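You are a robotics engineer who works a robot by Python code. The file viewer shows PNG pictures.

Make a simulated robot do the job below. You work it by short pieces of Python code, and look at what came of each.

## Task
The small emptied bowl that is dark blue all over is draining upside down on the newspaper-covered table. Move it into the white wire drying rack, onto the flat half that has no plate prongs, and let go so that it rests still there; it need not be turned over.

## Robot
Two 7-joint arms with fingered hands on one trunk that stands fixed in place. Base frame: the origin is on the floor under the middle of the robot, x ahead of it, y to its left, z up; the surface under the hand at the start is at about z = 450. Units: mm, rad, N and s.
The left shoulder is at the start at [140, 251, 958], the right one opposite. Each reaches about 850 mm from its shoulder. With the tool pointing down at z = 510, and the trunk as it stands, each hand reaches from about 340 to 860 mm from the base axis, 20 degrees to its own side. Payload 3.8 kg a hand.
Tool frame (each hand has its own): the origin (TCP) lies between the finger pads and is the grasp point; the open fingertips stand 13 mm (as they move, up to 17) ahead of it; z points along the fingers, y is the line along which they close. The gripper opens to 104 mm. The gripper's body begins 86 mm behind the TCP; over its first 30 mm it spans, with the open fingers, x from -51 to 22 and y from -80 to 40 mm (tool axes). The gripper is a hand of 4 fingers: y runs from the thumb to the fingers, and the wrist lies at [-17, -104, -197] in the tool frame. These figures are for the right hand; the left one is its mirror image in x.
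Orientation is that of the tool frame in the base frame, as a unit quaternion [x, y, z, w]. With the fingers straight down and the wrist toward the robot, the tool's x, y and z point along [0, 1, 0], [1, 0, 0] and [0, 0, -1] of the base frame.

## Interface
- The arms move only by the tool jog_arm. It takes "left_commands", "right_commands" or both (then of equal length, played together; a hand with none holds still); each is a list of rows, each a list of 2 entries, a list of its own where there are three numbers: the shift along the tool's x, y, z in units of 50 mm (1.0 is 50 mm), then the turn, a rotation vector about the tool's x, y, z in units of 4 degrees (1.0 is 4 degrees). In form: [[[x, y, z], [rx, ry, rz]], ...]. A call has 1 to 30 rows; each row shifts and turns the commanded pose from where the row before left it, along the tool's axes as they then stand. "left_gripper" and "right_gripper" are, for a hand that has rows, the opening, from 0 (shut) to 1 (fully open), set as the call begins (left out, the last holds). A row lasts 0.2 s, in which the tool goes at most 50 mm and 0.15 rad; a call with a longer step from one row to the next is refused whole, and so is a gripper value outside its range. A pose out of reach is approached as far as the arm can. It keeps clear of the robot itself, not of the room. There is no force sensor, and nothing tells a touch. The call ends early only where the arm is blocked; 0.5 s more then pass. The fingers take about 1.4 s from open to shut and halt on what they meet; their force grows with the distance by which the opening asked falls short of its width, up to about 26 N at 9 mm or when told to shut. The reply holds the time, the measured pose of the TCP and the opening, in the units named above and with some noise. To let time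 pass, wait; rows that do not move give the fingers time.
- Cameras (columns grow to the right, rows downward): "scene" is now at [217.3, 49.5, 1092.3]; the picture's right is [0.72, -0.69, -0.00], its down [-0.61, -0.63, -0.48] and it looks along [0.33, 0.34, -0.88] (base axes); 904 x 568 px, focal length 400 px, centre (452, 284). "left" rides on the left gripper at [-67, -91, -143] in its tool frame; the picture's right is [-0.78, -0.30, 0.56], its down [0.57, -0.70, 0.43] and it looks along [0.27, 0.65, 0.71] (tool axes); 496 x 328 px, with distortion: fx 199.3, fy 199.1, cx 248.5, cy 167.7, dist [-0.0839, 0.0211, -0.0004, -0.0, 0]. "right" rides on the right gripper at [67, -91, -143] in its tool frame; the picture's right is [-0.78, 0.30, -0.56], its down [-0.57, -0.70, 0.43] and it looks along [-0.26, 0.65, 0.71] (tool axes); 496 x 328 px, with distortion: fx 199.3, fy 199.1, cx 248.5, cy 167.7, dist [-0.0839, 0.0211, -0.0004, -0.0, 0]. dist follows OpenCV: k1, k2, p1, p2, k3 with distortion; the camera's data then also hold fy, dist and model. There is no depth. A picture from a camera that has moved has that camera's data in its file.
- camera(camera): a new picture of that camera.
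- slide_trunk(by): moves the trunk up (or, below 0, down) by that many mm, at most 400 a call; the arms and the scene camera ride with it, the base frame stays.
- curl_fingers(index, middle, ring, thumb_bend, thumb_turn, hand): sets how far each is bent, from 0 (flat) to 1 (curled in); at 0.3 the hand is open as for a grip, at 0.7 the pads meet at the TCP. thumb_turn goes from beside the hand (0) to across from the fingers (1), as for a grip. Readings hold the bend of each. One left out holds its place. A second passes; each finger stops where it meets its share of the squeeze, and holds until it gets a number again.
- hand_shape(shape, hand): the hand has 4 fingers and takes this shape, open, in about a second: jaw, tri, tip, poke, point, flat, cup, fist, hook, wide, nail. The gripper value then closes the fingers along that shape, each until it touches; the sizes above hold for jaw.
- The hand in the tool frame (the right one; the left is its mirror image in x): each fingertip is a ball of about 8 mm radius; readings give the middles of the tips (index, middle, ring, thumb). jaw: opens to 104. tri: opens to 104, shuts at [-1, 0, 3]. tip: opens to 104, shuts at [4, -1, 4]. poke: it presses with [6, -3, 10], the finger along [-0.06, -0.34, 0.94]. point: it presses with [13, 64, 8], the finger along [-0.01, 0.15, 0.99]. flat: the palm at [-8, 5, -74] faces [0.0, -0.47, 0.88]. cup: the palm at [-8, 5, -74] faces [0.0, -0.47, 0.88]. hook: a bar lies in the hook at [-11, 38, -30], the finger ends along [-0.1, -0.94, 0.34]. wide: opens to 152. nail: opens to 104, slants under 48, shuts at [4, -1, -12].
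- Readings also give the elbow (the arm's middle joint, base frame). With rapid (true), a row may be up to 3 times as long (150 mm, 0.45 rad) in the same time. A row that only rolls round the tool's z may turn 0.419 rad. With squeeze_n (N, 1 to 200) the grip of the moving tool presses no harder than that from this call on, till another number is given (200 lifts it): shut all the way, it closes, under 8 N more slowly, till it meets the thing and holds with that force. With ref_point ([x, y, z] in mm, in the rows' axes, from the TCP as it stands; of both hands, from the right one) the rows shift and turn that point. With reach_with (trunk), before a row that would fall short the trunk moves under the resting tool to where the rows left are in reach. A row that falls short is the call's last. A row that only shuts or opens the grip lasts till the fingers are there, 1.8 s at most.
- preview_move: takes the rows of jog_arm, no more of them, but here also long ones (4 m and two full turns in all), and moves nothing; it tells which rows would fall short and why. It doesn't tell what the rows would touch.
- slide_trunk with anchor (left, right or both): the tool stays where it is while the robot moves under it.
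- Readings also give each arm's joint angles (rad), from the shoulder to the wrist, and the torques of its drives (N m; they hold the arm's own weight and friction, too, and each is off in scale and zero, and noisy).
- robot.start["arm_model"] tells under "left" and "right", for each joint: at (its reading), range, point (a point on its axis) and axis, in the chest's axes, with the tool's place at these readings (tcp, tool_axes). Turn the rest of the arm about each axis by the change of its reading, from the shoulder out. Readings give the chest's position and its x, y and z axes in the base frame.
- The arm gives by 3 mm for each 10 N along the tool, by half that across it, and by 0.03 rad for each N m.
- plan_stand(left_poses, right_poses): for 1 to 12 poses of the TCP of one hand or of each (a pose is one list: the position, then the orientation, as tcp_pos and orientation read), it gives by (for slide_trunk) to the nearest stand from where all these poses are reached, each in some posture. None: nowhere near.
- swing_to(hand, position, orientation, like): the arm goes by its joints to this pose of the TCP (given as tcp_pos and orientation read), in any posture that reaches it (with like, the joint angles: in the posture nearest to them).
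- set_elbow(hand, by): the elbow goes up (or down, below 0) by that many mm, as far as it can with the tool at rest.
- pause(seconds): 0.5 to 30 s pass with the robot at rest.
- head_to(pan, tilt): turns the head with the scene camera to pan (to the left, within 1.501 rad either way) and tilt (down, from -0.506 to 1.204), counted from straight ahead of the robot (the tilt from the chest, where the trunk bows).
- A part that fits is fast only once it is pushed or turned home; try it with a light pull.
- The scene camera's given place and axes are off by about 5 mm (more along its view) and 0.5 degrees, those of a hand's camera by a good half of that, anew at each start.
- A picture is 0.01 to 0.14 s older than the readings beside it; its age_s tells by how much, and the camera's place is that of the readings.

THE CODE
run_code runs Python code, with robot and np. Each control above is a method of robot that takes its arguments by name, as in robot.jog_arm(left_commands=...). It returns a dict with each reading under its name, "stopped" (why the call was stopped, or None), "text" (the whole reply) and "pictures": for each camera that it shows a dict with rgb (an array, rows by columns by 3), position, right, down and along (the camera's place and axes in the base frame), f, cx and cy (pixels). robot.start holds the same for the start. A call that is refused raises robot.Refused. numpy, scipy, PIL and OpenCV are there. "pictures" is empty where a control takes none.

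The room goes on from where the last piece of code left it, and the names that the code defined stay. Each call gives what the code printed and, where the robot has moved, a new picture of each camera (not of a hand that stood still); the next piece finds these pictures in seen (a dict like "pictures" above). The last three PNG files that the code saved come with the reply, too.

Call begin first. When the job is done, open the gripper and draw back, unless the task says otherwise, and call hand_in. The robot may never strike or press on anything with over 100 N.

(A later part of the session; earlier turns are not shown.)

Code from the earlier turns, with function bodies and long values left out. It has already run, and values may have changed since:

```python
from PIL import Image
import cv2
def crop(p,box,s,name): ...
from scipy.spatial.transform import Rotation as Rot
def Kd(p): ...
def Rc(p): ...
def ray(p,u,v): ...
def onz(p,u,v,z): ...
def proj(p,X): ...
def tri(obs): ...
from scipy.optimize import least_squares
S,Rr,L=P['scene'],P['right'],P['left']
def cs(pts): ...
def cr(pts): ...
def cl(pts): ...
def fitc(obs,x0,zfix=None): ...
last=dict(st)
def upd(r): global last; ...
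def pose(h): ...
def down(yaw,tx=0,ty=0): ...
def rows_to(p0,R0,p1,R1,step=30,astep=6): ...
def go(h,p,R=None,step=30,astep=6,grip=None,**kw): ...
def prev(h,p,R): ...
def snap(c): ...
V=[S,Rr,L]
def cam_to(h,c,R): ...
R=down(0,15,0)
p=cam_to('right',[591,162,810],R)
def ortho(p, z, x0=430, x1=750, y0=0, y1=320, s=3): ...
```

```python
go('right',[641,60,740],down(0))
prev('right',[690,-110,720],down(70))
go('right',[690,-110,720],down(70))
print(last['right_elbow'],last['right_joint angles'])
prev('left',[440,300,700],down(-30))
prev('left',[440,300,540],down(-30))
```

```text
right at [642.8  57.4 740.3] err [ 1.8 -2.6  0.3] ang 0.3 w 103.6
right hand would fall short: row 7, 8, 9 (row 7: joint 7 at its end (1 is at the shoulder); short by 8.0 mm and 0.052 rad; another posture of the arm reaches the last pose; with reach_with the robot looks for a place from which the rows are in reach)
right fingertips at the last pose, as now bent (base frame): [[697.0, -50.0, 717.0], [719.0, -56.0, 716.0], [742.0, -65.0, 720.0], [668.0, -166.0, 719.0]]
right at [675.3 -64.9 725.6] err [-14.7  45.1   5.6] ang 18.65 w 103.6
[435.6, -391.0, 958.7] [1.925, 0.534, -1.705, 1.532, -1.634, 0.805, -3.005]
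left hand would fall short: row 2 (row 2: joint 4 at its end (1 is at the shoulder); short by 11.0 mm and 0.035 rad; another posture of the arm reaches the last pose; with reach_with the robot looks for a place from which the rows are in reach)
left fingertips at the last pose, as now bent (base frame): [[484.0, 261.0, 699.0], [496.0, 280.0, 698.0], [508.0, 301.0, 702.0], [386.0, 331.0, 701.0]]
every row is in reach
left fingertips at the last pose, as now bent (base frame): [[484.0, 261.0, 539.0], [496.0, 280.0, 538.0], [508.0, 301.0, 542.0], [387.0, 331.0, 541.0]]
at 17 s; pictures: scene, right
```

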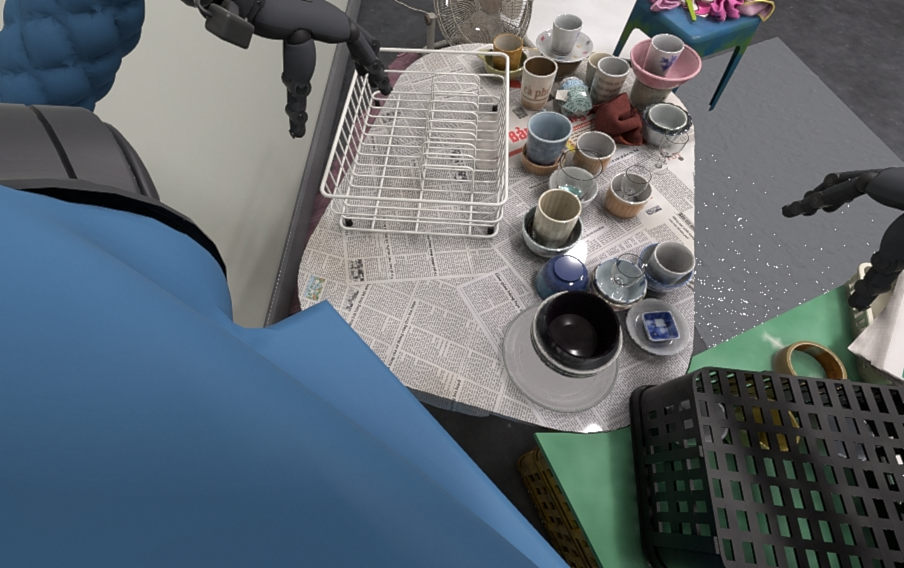

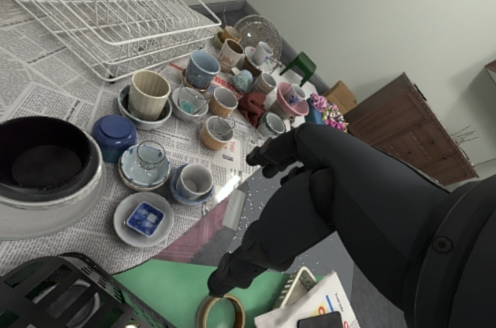

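```python
go('right',[680,-90,735],down(42))
V.append(snap('right'))
prev('left',[470,400,690],down(-10))
go('left',[470,400,690],down(-10))
V.append(snap('left'))
prev('left',[460,280,620],down(-20))
go('left',[460,280,620],down(-20))
V.append(snap('left'))
print(last['left_elbow'],last['left_joint angles'])
```

```text
right at [681.  -90.3 735.5] err [ 1.  -0.3  0.5] ang 0.38 w 103.6
every row is in reach
left fingertips at the last pose, as now bent (base frame): [[524.0, 379.0, 689.0], [529.0, 401.0, 688.0], [534.0, 425.0, 692.0], [409.0, 411.0, 691.0]]
left at [467.9 401.8 692.4] err [-2.1  1.8  2.4] ang 0.38 w 95.0
every row is in reach
left fingertips at the last pose, as now bent (base frame): [[511.0, 247.0, 617.0], [520.0, 268.0, 616.0], [528.0, 291.0, 620.0], [404.0, 300.0, 619.0]]
left at [458.6 279.9 619.5] err [-1.4 -0.1 -0.5] ang 0.36 w 95.0
[131.7, 514.3, 775.4] [0.127, 0.979, -0.133, 2.419, 0.665, -1.183, 0.424]
at 24 s; pictures: scene, right, left
```

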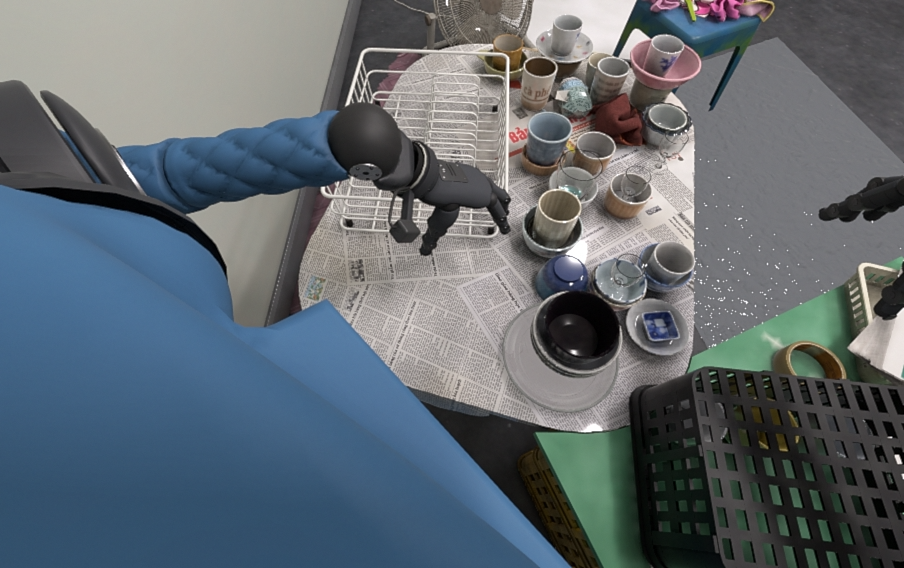

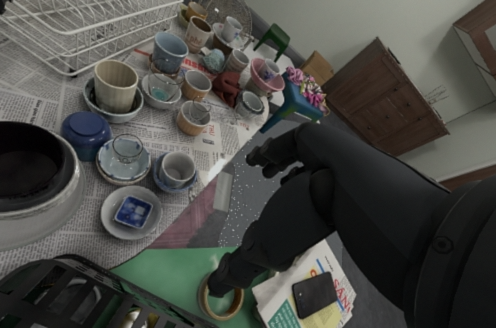

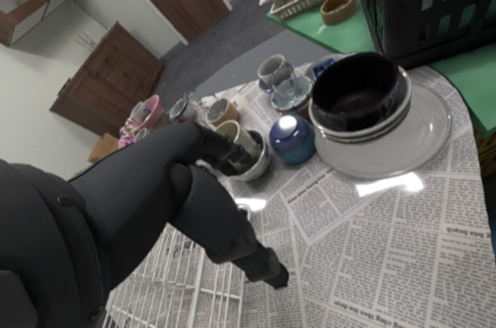

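```python
r=upd(robot.hand_shape(shape='tri',hand='left'))
go('left',[465,262,520],down(-20),grip=1.0)
upd(robot.pause(seconds=0.5))
V.append(snap('left'))
print(last['left_fingertips'],last['left_bend'])
def virt(p,target,f=1200,w=900,h=700):
    o=np.array(p['position'],float); a=np.array(target,float)-o; a/=np.linalg.norm(a)
    r=np.cross(a,[0,0,1.]); r/=np.linalg.norm(r); d=np.cross(a,r)
    q=dict(position=o,right=r,down=d,along=a,f=f,cx=w/2,cy=h/2)
    U,W=np.meshgrid(np.arange(w)+.5,np.arange(h)+.5)
    D=((U-w/2)/f)[...,None]*r+((W-h/2)/f)[...,None]*d+a
    c=D@Rc(p).T; K,ds=Kd(p); x=c[...,0]/c[...,2]; y=c[...,1]/c[...,2]; r2=x*x+y*y; k=1+ds[0]*r2+ds[1]*r2*r2
    q['rgb']=cv2.remap(p['rgb'],(K[0,0]*x*k+K[0,2]-.5).astype('f4'),(K[1,1]*y*k+K[1,2]-.5).astype('f4'),cv2.INTER_CUBIC)
    return q
def circ(im,p,c,r,col=(255,0,0)):
    t=np.linspace(0,2*np.pi,60); Q=np.stack([c[0]+r*np.cos(t),c[1]+r*np.sin(t),np.full(60,c[2])],1)
    for u,v in proj(p,Q): cv2.circle(im,(int(u),int(v)),1,col,-1)
def gam(im,g=0.7): return (255*(im/255.)**g).astype('u1')
q1=virt(V[-1],[588,161,485]); Image.fromarray(gam(q1['rgb'])).save('a.png')
im=gam(q1['rgb']); circ(im,q1,[588,161,450],43); circ(im,q1,[588,161,512],25,(0,255,0)); Image.fromarray(im).save('b.png')
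```

```text
left at [465.5 261.6 520.1] err [ 0.5 -0.4  0.1] ang 0.33 w 95.1
[[-12.3, 58.4, 3.1], [11.0, 59.6, 3.8], [30.1, -6.8, -54.4], [0.1, -59.7, 1.1]] [0.31, 0.3, 0.95, 0.34, 0.98]
at 29 s; pictures: scene, left, a.png, b.png
```

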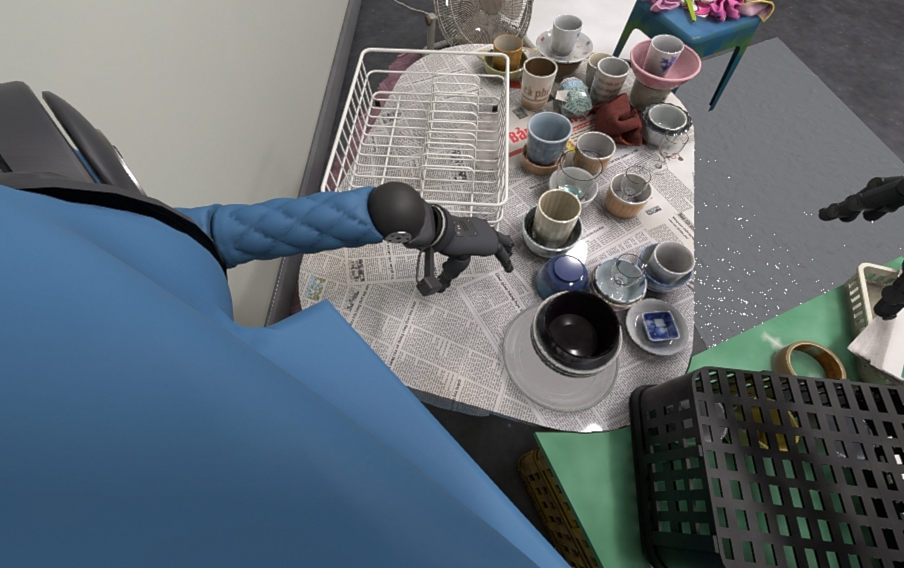

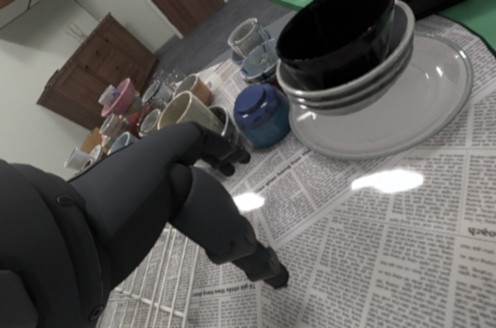

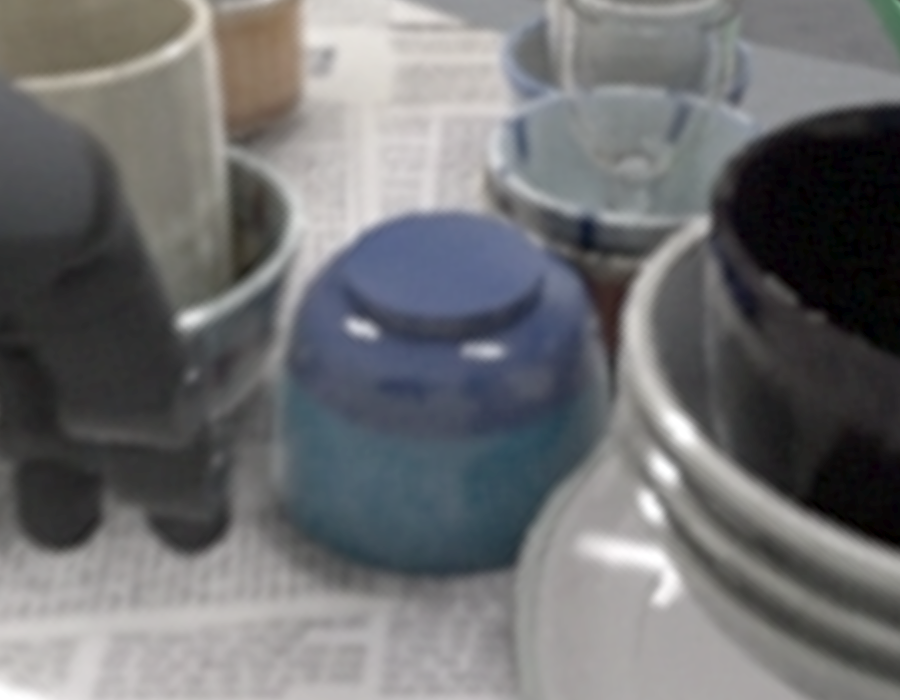

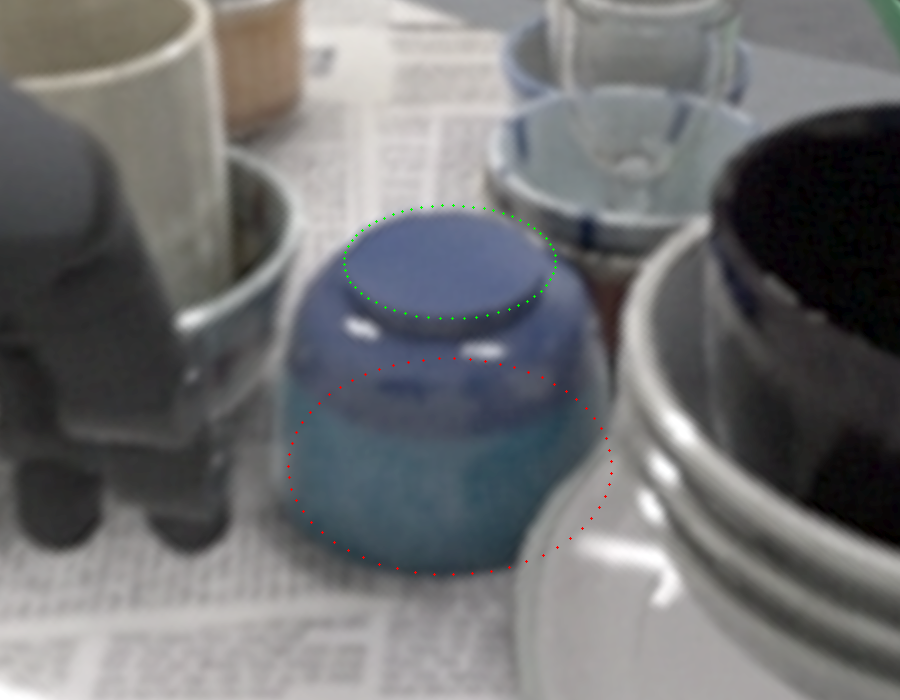

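```python
go('left',[470,262,660],down(-10))
R=down(0,15,0); p=cam_to('left',[600,161,810],R); print(p); prev('left',p,R)
go('left',p,R); upd(robot.pause(seconds=0.5))
V.append(snap('left')); TL=V[-1]
Image.fromarray(gam(ortho(TL,490))).save('a.png')
q=virt(V[0],[880,430,500],f=2200); Image.fromarray(q['rgb']).save('b.png')
print(len(V))
```

```text
left at [470.2 264.1 660.2] err [0.2 2.1 0.2] ang 0.47 w 95.1
[650.88812674 228.         648.32007374]
every row is in reach
left fingertips at the last pose, as now bent (base frame): [[707.0, 214.0, 630.0], [708.0, 237.0, 629.0], [658.0, 256.0, 702.0], [593.0, 226.0, 663.0]]
left at [649.7 225.9 647.8] err [-1.2 -2.1 -0.5] ang 0.2 w 95.1
11
at 36 s; pictures: scene, left, a.png, b.png
```

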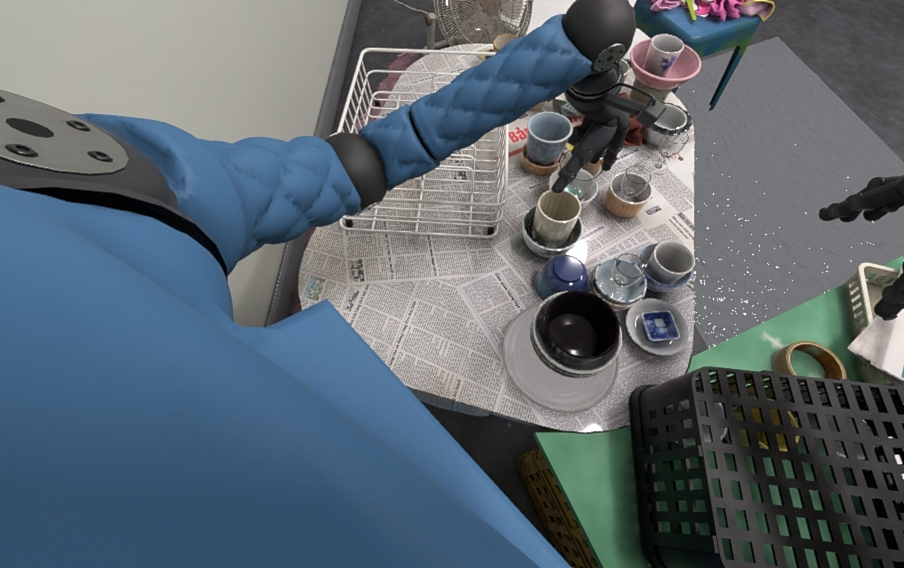

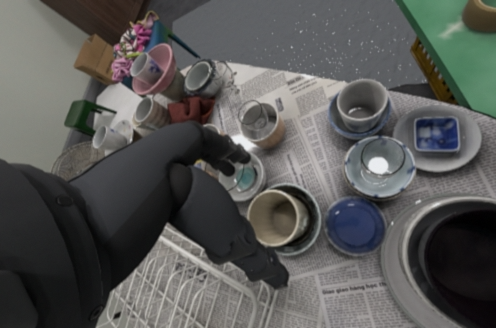

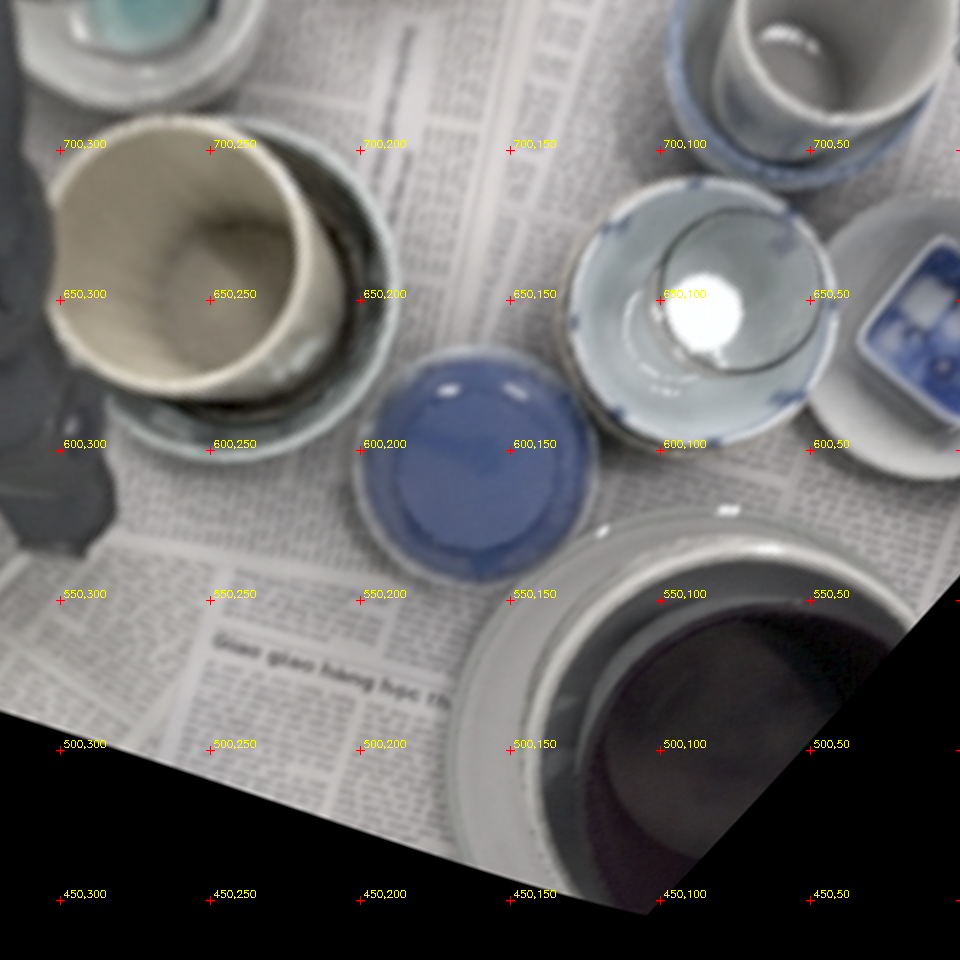

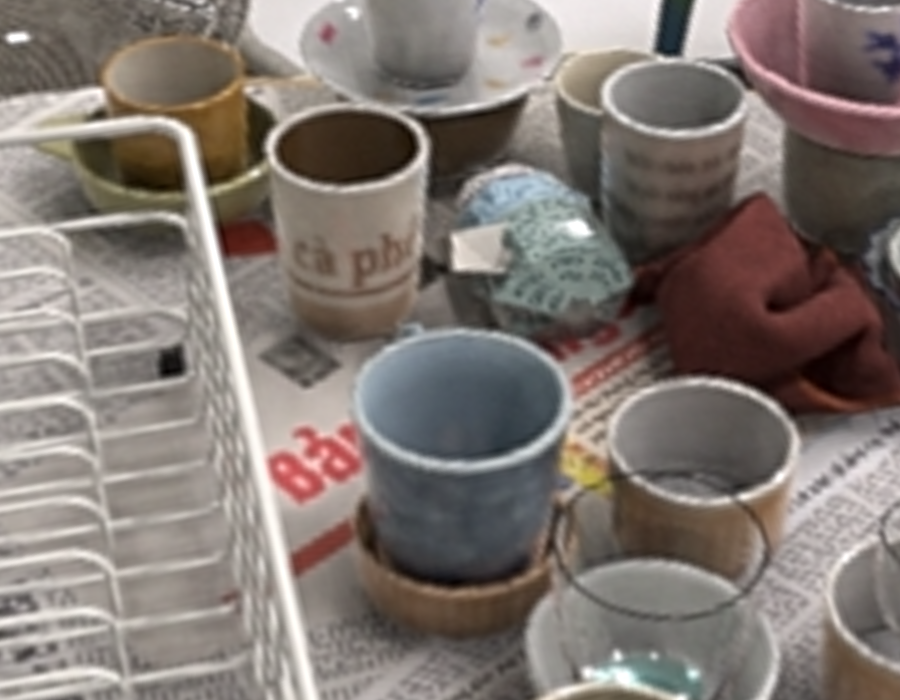

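```python
for uv in [(280,300),(305,200),(335,100),(360,20)]: print('wall foot',onz(S,*uv,0).round())
for uv in [(262,300),(295,180),(325,80),(345,20)]: print('wall skirting top',onz(S,*uv,90).round())
for n,uv in dict(NL=(322,193),NR=(506,203),FR=(508,54),FL=(362,49)).items(): print(n,onz(S,*uv,560).round())
go('left',[588,165,660],down(0)); upd(robot.pause(seconds=0.5)); V.append(snap('left'))
prev('left',[540,300,680],down(35))
go('left',[540,300,680],down(35)); upd(robot.pause(seconds=0.5)); V.append(snap('left'))
print(last['left_elbow'],last['left_joint angles'])
prev('left',[530,590,680],down(45))
```

```text
wall foot [212. 799.   0.]
wall foot [ 488. 1074.    0.]
wall foot [ 878. 1433.    0.]
wall foot [1312. 1824.    0.]
wall skirting top [176. 773.  90.]
wall skirting top [ 490. 1084.   90.]
wall skirting top [ 866. 1443.   90.]
wall skirting top [1174. 1724.   90.]
NL [379. 541. 560.]
NR [590. 306. 560.]
FR [902. 584. 560.]
FL [684. 821. 560.]
left at [587.3 163.4 661.5] err [-0.7 -1.6  1.5] ang 0.16 w 95.1
every row is in reach
left fingertips at the last pose, as now bent (base frame): [[596.0, 325.0, 676.0], [584.0, 345.0, 675.0], [518.0, 322.0, 733.0], [492.0, 267.0, 678.0]]
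left at [541.4 302.  677.8] err [ 1.4  2.  -2.2] ang 0.46 w 95.1
[257.4, 419.8, 707.8] [0.66, 0.592, -0.346, 2.293, 0.152, -2.002, 1.04]
every row is in reach
left fingertips at the last pose, as now bent (base frame): [[579.0, 623.0, 679.0], [563.0, 640.0, 678.0], [503.0, 606.0, 736.0], [486.0, 547.0, 681.0]]
at 42 s; pictures: scene, left
```

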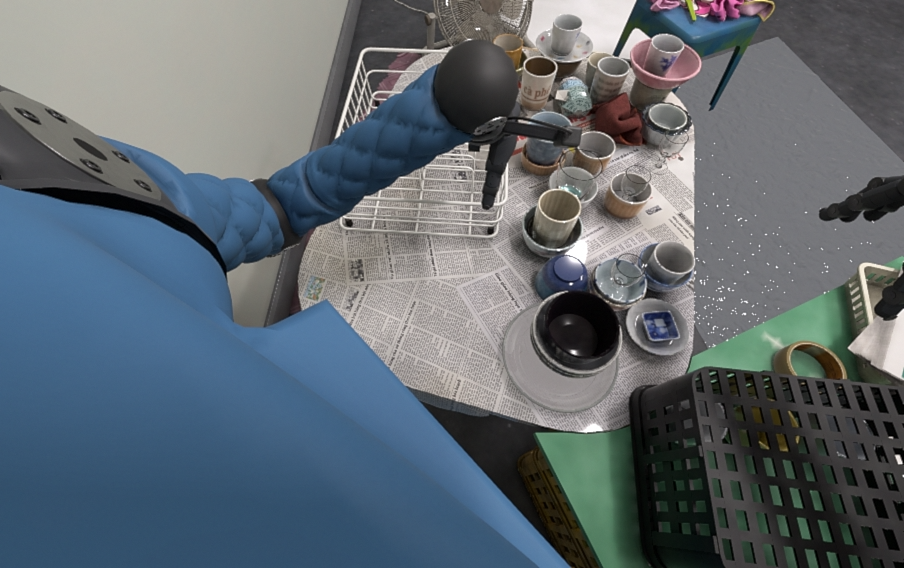

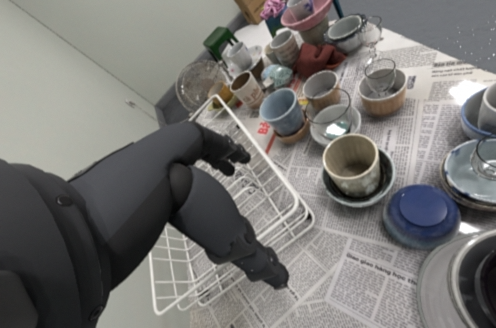

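```python
upd(robot.set_elbow(hand='left',by=100)); print(last['left_elbow'],last['left_joint angles'])
go('left',[520,470,690],down(35)); upd(robot.pause(seconds=0.5)); V.append(snap('left'))
print(last['left_elbow'],last['left_joint angles'])
go('left',[515,640,690],down(42)); upd(robot.pause(seconds=0.5)); V.append(snap('left'))
print(last['left_elbow'],last['left_joint angles'])
Image.fromarray(gam(ortho(V[-1],465,350,850,350,850,2))).save('a.png')
Image.fromarray(gam(ortho(V[0],465,350,850,350,850,2))).save('b.png')
```

```text
[281.8, 501.3, 810.0] [0.99, 0.953, -0.815, 2.295, 0.489, -1.861, 1.504]
left at [520.6 467.7 691.1] err [ 0.6 -2.3  1.1] ang 0.26 w 95.1
[167.2, 575.1, 950.3] [0.714, 1.571, -0.621, 2.204, 0.771, -1.23, 1.442]
left at [513.7 640.9 688.7] err [-1.3  0.9 -1.3] ang 0.49 w 95.1
[144.9, 571.6, 1005.8] [0.698, 1.754, -0.775, 1.758, 1.021, -0.78, 1.185]
at 51 s; pictures: scene, left, a.png, b.png
```

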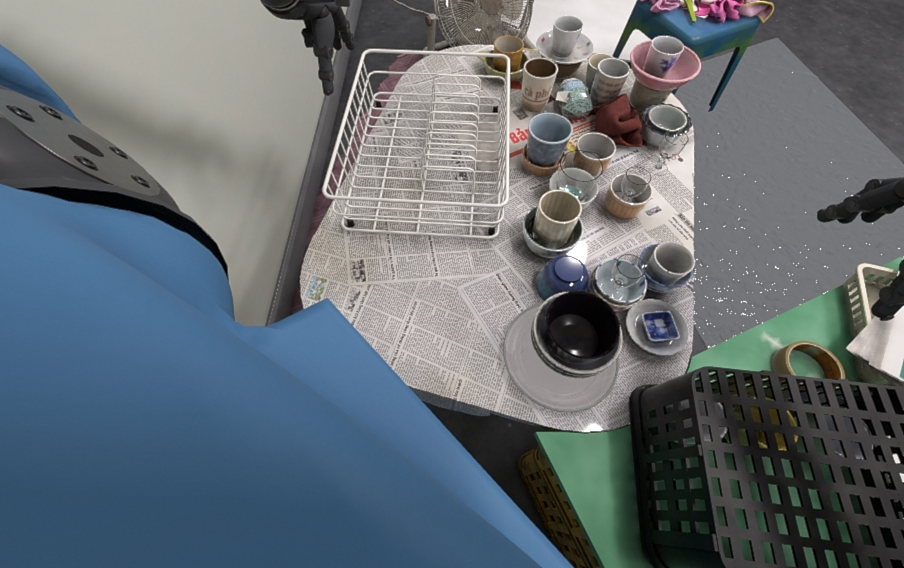

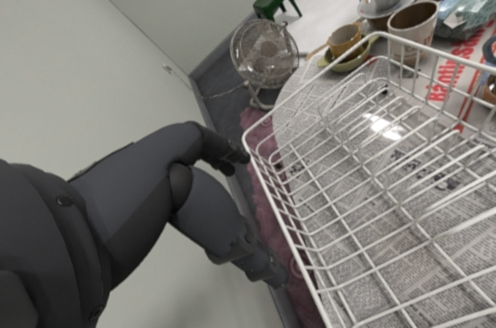

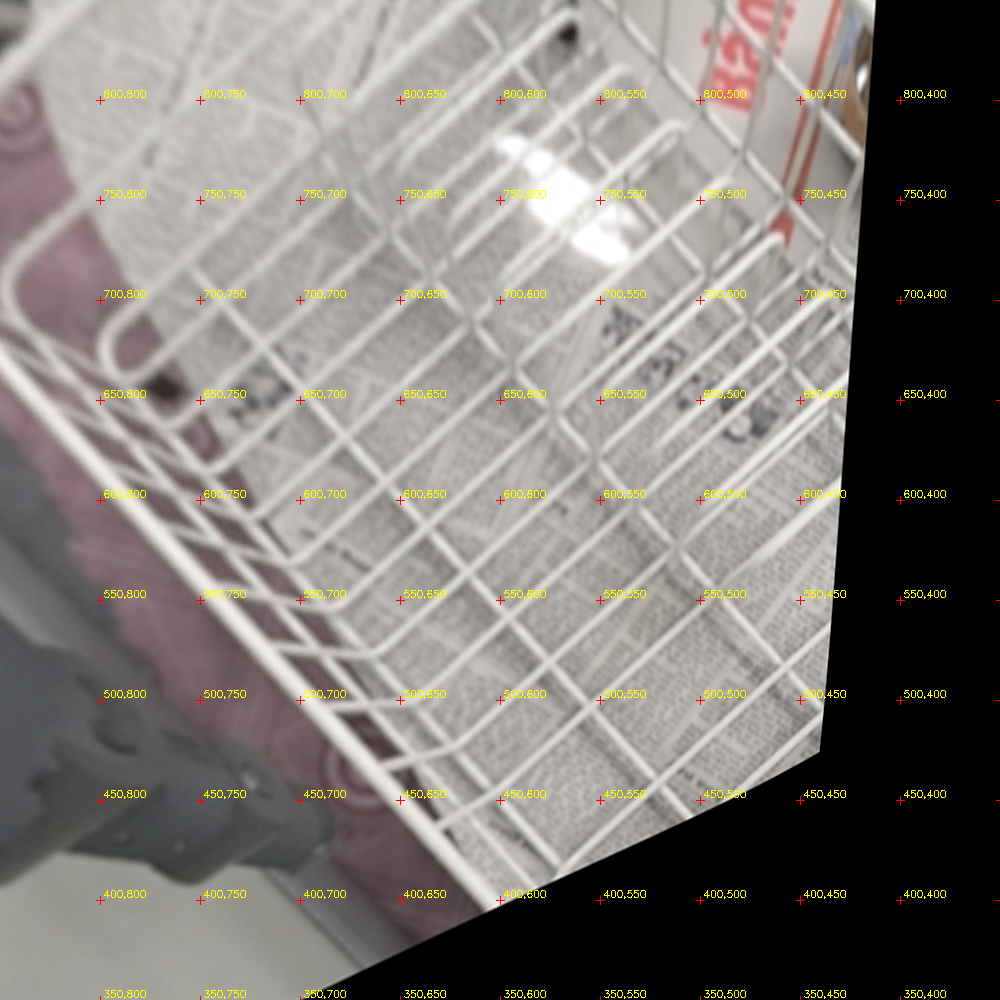

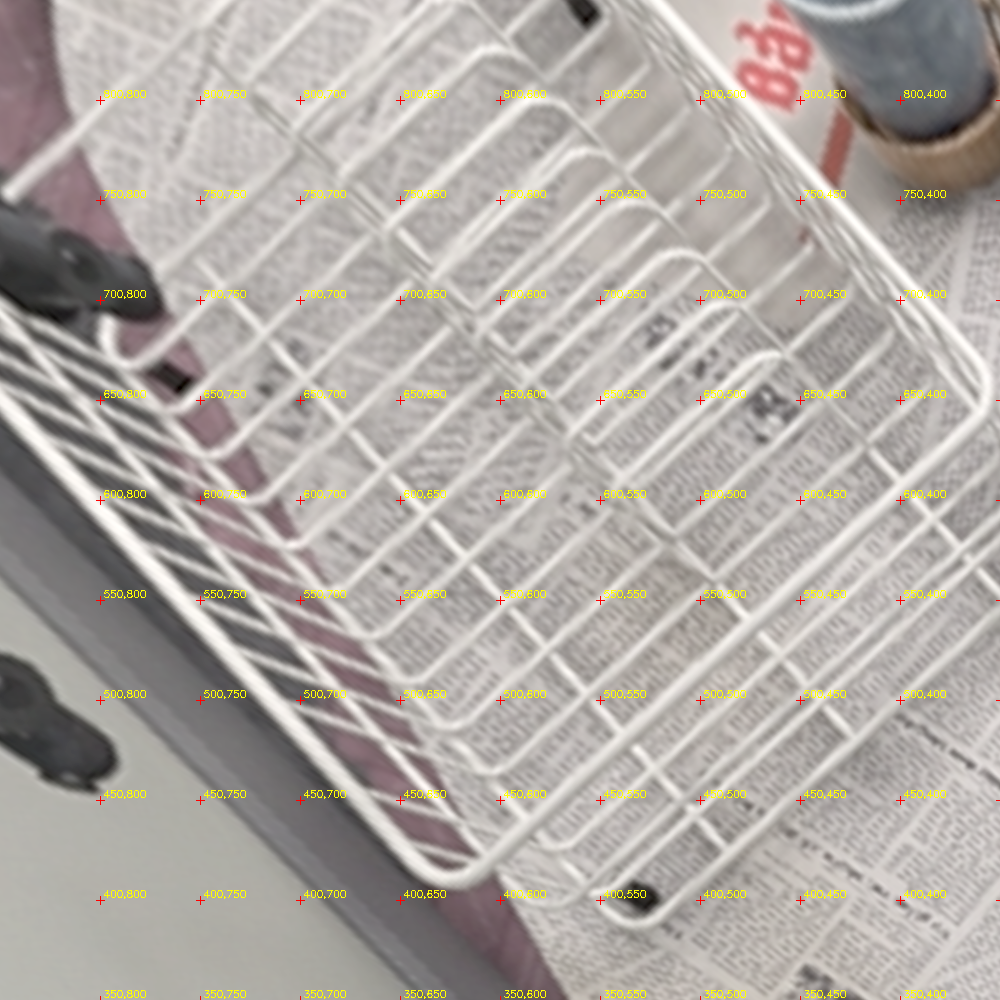

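```python
cams=['s','r','l','r','r','r','r','l','l','l','l','l','l','l','l']; print(len(V),len(cams))
def orth0(p,z,x0,x1,y0,y1,s=1):
    xs=np.arange(x0,x1,1/s); ys=np.arange(y0,y1,1/s)
    X,Y=np.meshgrid(xs,ys,indexing='ij'); Q=np.stack([X,Y,np.full_like(X,z)],-1).reshape(-1,3)
    c=(Q-p['position'])@Rc(p).T; K,d=Kd(p); a=c[:,0]/c[:,2]; b=c[:,1]/c[:,2]; r2=a*a+b*b; k=1+d[0]*r2+d[1]*r2*r2
    u=(K[0,0]*a*k+K[0,2]).reshape(X.shape).astype('f4'); v=(K[1,1]*b*k+K[1,2]).reshape(X.shape).astype('f4')
    u[(c[:,2]<=10).reshape(X.shape)]=-99
    g=cv2.cvtColor(p['rgb'],cv2.COLOR_RGB2GRAY).astype('f4')
    im=cv2.remap(g,u-.5,v-.5,cv2.INTER_CUBIC)
    ok=(u>2)&(u<g.shape[1]-2)&(v>2)&(v<g.shape[0]-2)
    return im,ok
X0,Y0=250,0
O=[orth0(p,450.,X0,950,Y0,600) for p in V]
def bp(im): return cv2.GaussianBlur(im,(0,0),1.6)-cv2.GaussianBlur(im,(0,0),7)
B=[bp(o[0]) for o in O]
# candidate points: bright newspaper in reference
cands=[(x,y) for x in range(300,560,30) for y in range(200,480,30) if x+y<850]+[(x,y) for x in range(300,380,30) for y in (110,140,170)]+[(700,160),(730,170),(760,160),(790,150),(740,140),(820,140),(770,120)]
obs=[];hw=20;m=13
for ci,(x,y) in enumerate(cands):
    i,j=x-X0,y-Y0
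    def good(k,w): 
        a=O[k][0][i-w:i+w+1,j-w:j+w+1]; return O[k][1][i-w:i+w+1,j-w:j+w+1].all() and np.percentile(a,2)>70 and a.max()<245
    if not good(0,hw): continue
    T=B[0][i-hw:i+hw+1,j-hw:j+hw+1]; got=[]
    for k in range(1,len(V)):
        if not good(k,hw+3): continue
        res=cv2.matchTemplate(B[k][i-hw-m:i+hw+m+1,j-hw-m:j+hw+m+1],T,cv2.TM_CCOEFF_NORMED)
        a,b=np.unravel_index(res.argmax(),res.shape)
        if res.max()<0.7 or min(a,b)==0 or max(a,b)==2*m: continue
        da=.5*(res[a-1,b]-res[a+1,b])/(res[a-1,b]-2*res[a,b]+res[a+1,b]); db=.5*(res[a,b-1]-res[a,b+1])/(res[a,b-1]-2*res[a,b]+res[a,b+1])
        got.append((k,x+a+da-m,y+b+db-m))
    if got:
        for k,xx,yy in [(0,x,y)]+got: obs.append((ci,k,*proj(V[k],[xx,yy,450])[0],xx-x,yy-y))
ob=np.array(obs)
for k in range(len(V)):
    s=ob[ob[:,1]==k]
    if len(s): print(k,cams[k],len(s),np.median(s[:,4:],0).round(1),s[:,4:].std(0).round(1))
```

```text
15 15
0 s 66 [0. 0.] [0. 0.]
1 r 4 [-8.5 -1.3] [0.2 0. ]
2 l 50 [-4.1  2.9] [0.6 0.6]
3 r 9 [-9.3 -0.1] [0.6 0.2]
4 r 3 [-6.2 -0.9] [0.1 0.1]
5 r 8 [-8.3  0.5] [1.2 0.5]
6 r 7 [-7.4 -3.1] [0.8 2.9]
7 l 33 [-2.7  1.8] [0.5 0.5]
8 l 33 [-4.3  1.9] [0.5 0.8]
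9 l 15 [-5.9  0.6] [2.8 0.5]
10 l 10 [-2.5  1. ] [0.4 0.7]
11 l 3 [-3.9  0.4] [0.1 0.8]
12 l 20 [-3.2  1.8] [0.7 0.9]
13 l 6 [-2.9  3.9] [0.2 0.3]
at 51 s; pictures: none, as the robot has not moved
```

```python
def corr(p,e):
    q=dict(p); M=Rc(p); q['position']=np.array(p['position'],float)+M.T@e[:3]
    M2=Rot.from_rotvec(np.radians(e[3:])).as_matrix().T@M; q['right'],q['down'],q['along']=M2; return q
ids=sorted(set(ob[:,0].astype(int))); ix={c:i for i,c in enumerate(ids)}
def unpack(x): return dict(s=x[:6],r=x[6:12],l=x[12:18]),x[18],x[19:19+6*len(V)].reshape(-1,6),x[19+6*len(V):].reshape(-1,2)
def fun(x):
    E,z,D,XY=unpack(x); res=[]
    for k in range(len(V)):
        s=ob[ob[:,1]==k]
        if not len(s): continue
        Q=np.c_[XY[[ix[int(c)] for c in s[:,0]]],np.full(len(s),z)]
        res.append(((proj(corr(V[k],E[cams[k]]+D[k]),Q)-s[:,2:4])/0.4).ravel())
    res+= [E['s']/[4,4,6,.4,.4,.4],E['r']/[2,2,3,.25,.25,.25],E['l']/[2,2,3,.25,.25,.25],[(z-450)/5],(D/[.5,.5,.5,.1,.1,.1]).ravel()]
    return np.concatenate(res)
x0=np.r_[np.zeros(18),450,np.zeros(6*len(V)),np.array([cands[c] for c in ids],float).ravel()]
sol=least_squares(fun,x0,loss='soft_l1',max_nfev=25)
E,zt,D,XY=unpack(sol.x); print({k:v.round(2) for k,v in E.items()},zt,np.median(np.abs(sol.fun)))
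W=[corr(V[k],E[cams[k]]+D[k]) for k in range(len(V))]
p0,R0=pose('left'); tips=p0+R0.apply(last['left_fingertips'])
cur=snap('left'); s=8; box=(200,120,320,310)
im=gam(np.array(Image.fromarray(V[12]['rgb']).crop(box).resize((120*5,190*5),Image.LANCZOS)),.5)
for p,col in [(cur,(255,0,0)),(corr(cur,E['l']),(0,255,0))]:
    for t,(u,v) in zip(tips,proj(p,tips)):
        d=(t-p['position'])@p['along']; cv2.circle(im,(int((u-200)*5),int((v-120)*5)),int(8*199/d*5),col,1)
Image.fromarray(im).save('a.png')
Image.fromarray(np.hstack([gam(ortho(W[5],490,500,720,30,290)),gam(ortho(W[10],490,500,720,30,290))])).save('b.png')
```

```text
{'s': array([ 2.03,  0.53, -2.03, -0.04, -0.24,  0.01]), 'r': array([ 0.53, -3.1 ,  6.52,  0.06,  0.05,  0.23]), 'l': array([-1.83, -2.94,  1.72, -0.01,  0.41,  0.2 ])} 448.4465166196117 0.1487127753897255
at 53 s; pictures: a.png, b.png
```

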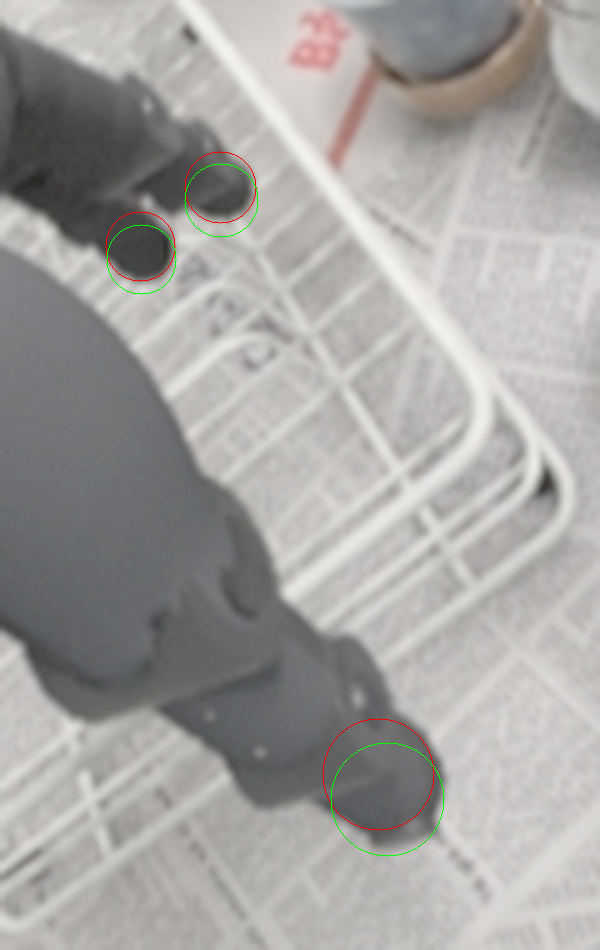

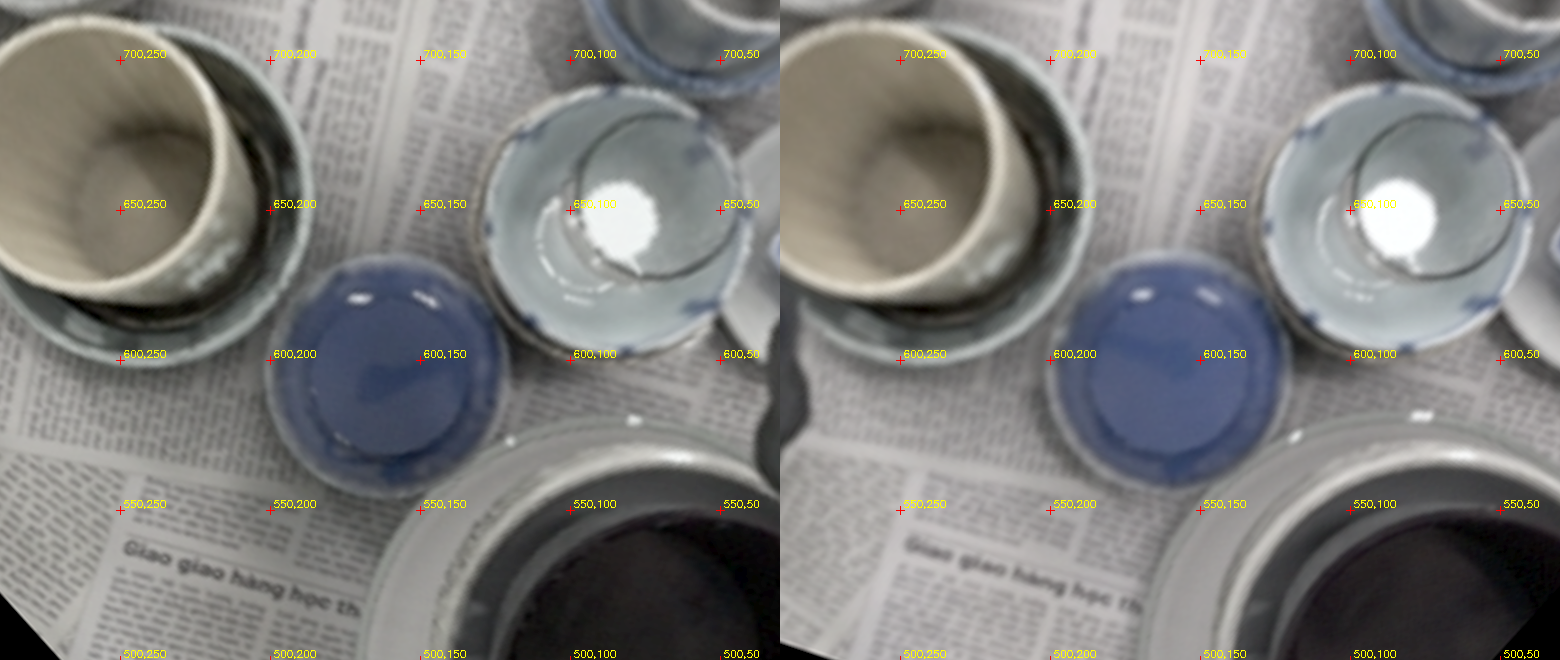

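```python
tipuv=np.array([[222,189],[141,252],[386,786]])/5+[200,120]; tp=tips[[0,1,3]]
def fun2(x):
    E,z,D,XY=unpack(x)
    return np.r_[fun(x),((proj(corr(cur,E['l']),tp)-tipuv)/0.4).ravel()]
sol=least_squares(fun2,sol.x,loss='soft_l1',max_nfev=25)
E,zt,D,XY=unpack(sol.x); print({k:v.round(2) for k,v in E.items()},zt,sol.fun[-6:].round(1))
W=[corr(V[k],E[cams[k]]+D[k]) for k in range(len(V))]
M={'foot':(594,161,509,24),'rim':(594,161,449,45),'beige':(650,243,555,35),'bbowl':(650,241,497,54),'black':(507,81,556,52),'bpl':(507,82,530,66),'plate':(490,79,470,92),'sau':(643,88,501,43),'glass':(641,89,550,22)}
def sheet(ks,name):
    out=[]
    for k in ks:
        q=virt(W[k],[590,150,500],f=2.3*np.linalg.norm(W[k]['position']-[590,150,500]),w=700,h=600); im=gam(q['rgb'])
        for n,c in M.items(): circ(im,q,c[:3],c[3])
        out.append(im)
    Image.fromarray(np.vstack([np.hstack(out[:2]),np.hstack(out[2:])])).save(name)
sheet([10,9,12,6],'a.png')
```

```text
{'s': array([ 0.33,  1.66, -3.56, -0.06, -0.3 ,  0.  ]), 'r': array([-0.4 , -2.28,  5.58,  0.04, -0.02,  0.22]), 'l': array([-1.94, -1.3 ,  0.86, -0.08,  0.46,  0.22])} 447.20209844203265 [-0.4  1.3  0.  -0.5  0.1 -1.3]
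at 53 s; pictures: a.png
```

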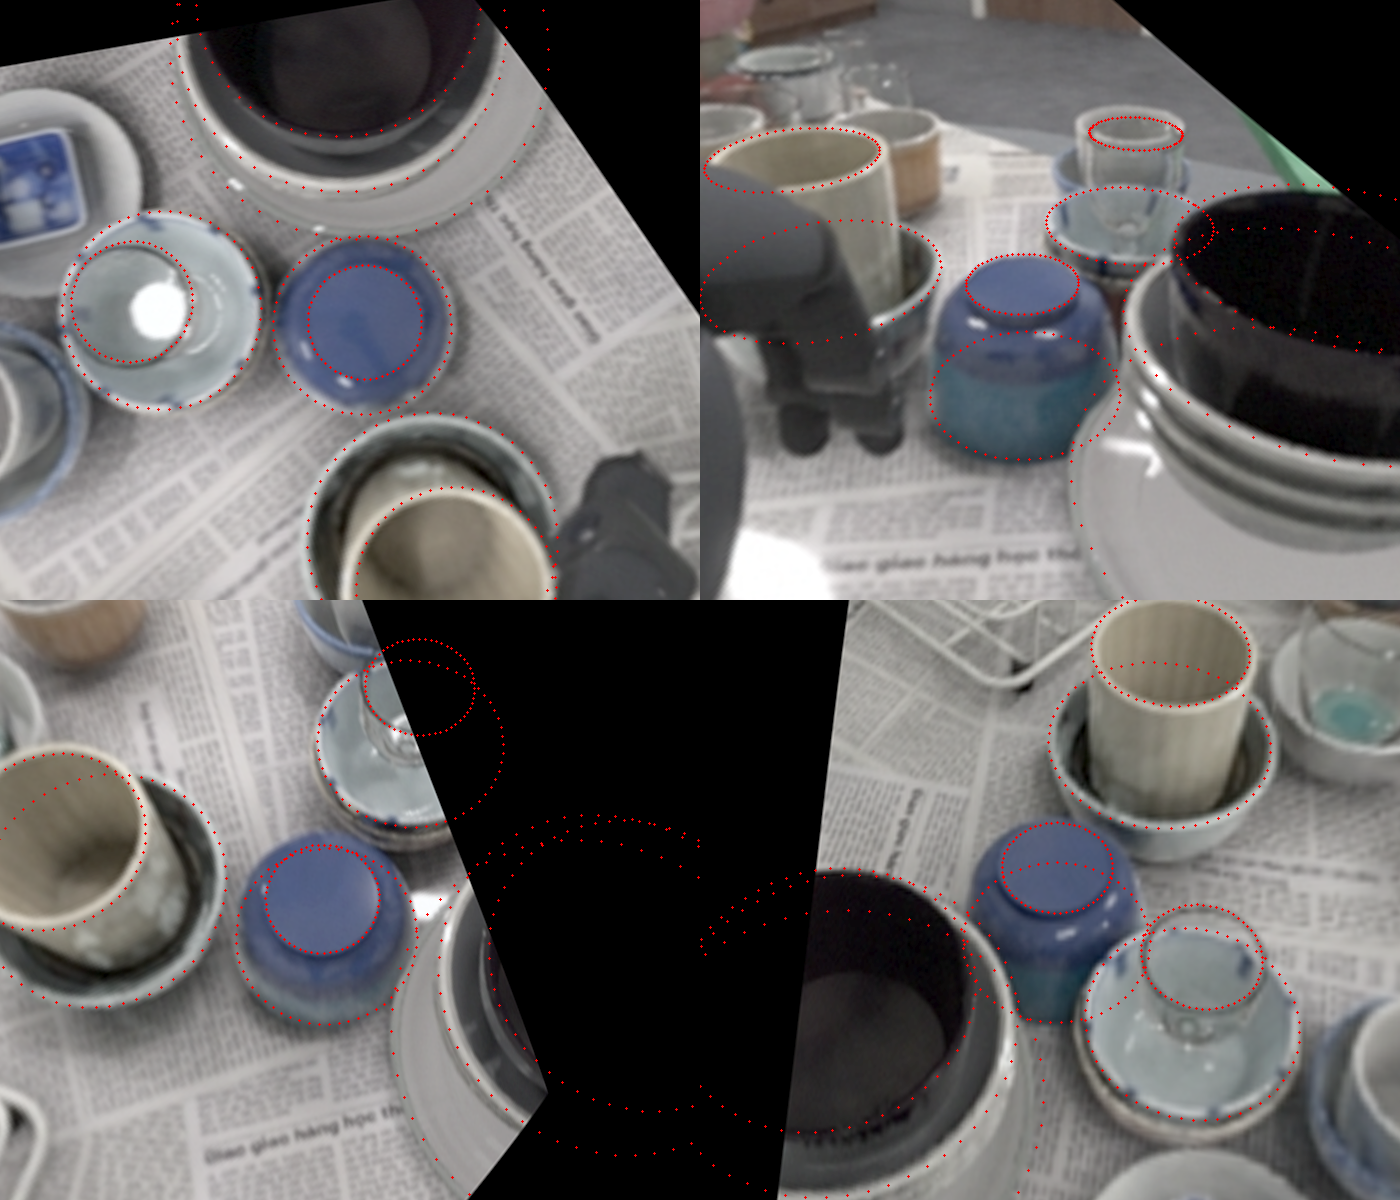

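```python
go('left',[520,480,730],down(15))
R=down(-40,0,30); print(R.apply([1,0,0]))
if R.apply([1,0,0])[2]>0: R=down(-40,0,-30)
print(R.apply([1,0,0])); prev('left',[490,350,780],R)
```

```text
left at [519.3 478.7 732.6] err [-0.7 -1.3  2.6] ang 0.17 w 95.1
[0.5566704  0.66341395 0.5       ]
[ 0.5566704   0.66341395 -0.5       ]
every row is in reach
left fingertips at the last pose, as now bent (base frame): [[528.0, 304.0, 781.0], [542.0, 318.0, 769.0], [519.0, 396.0, 809.0], [444.0, 389.0, 777.0]]
at 57 s; pictures: scene, left
```

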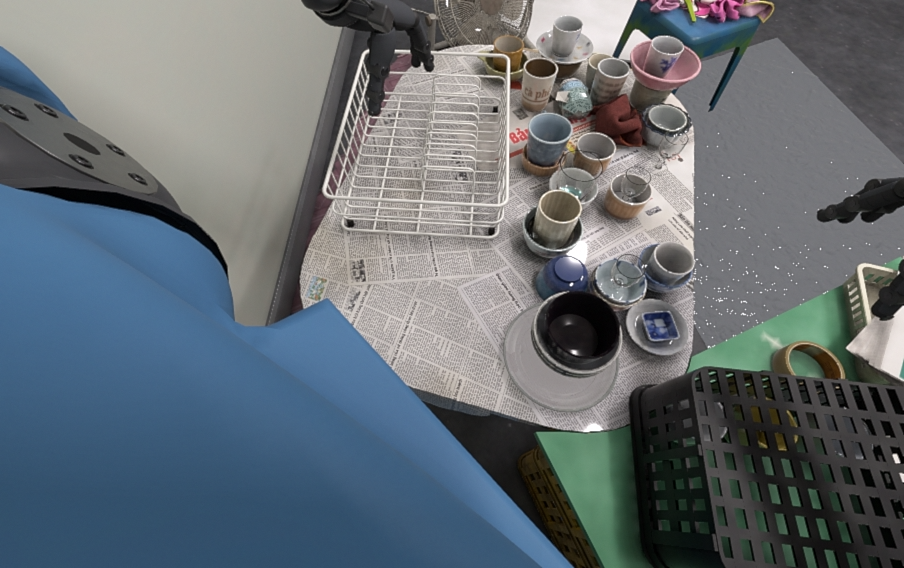

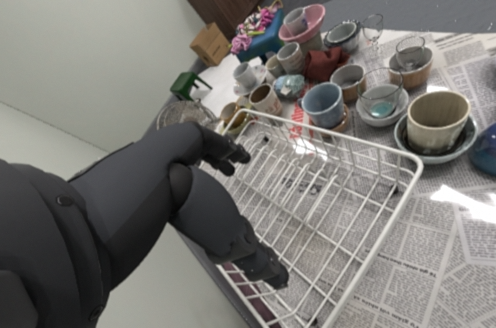

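```python
go('left',[480,340,780],R); upd(robot.pause(seconds=0.5))
prof=np.array([(45,448),(43.5,470),(42,482),(40.5,491),(38,497),(33,502),(25,505),(24,509),(0,509)],float)
def handview(zg=482,xt=0,s=4):
    p=corr(snap('scene'),E['s']); p0,R0=pose('left')
    ys=np.arange(-90,90,1/s); zs=np.arange(-120,40,1/s); Z,Y=np.meshgrid(zs,ys,indexing='ij')
    Q=p0+R0.apply(np.stack([np.full(Z.size,xt),Y.ravel(),Z.ravel()],1)); c=(Q-p['position'])@Rc(p).T
    u=(p['f']*c[:,0]/c[:,2]+p['cx']).reshape(Z.shape).astype('f4'); v=(p['f']*c[:,1]/c[:,2]+p['cy']).reshape(Z.shape).astype('f4')
    im=gam(cv2.remap(p['rgb'],u-.5,v-.5,cv2.INTER_CUBIC),.6)
    for sg in (1,-1): cv2.polylines(im,[np.array([((sg*r+90)*s,(zg-z+120)*s) for r,z in prof],'i4')],False,(0,0,255),1)
    for t in last['left_fingertips']: cv2.circle(im,(int((t[1]+90)*s),int((t[2]+120)*s)),8*s,(255,0,0),1)
    print(last['left_fingertips'],last['left_grip_width'],last['left_bend'])
    return im
def grip(g,n=3,**kw): return upd(robot.jog_arm(left_commands=[[[0,0,0],[0,0,0]]]*n,left_gripper=g,**kw))
hv=[handview()]
grip(0.82); upd(robot.pause(seconds=0.5)); hv.append(handview())
Image.fromarray(np.hstack(hv)).save('a.png')
```

```text
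left at [481.3 340.2 779.1] err [ 1.3  0.2 -0.9] ang 0.2 w 95.1
[[-12.3, 58.4, 3.1], [11.0, 59.6, 3.8], [30.1, -6.8, -54.4], [0.1, -59.7, 1.1]] 95.1 [0.31, 0.3, 0.95, 0.34, 0.98]
[[-11.1, 50.0, 3.5], [11.3, 50.3, 3.8], [30.1, -6.8, -54.4], [-0.2, -50.7, 3.3]] 83.9 [0.37, 0.37, 0.95, 0.38, 0.98]
at 64 s; pictures: scene, left, a.png
```

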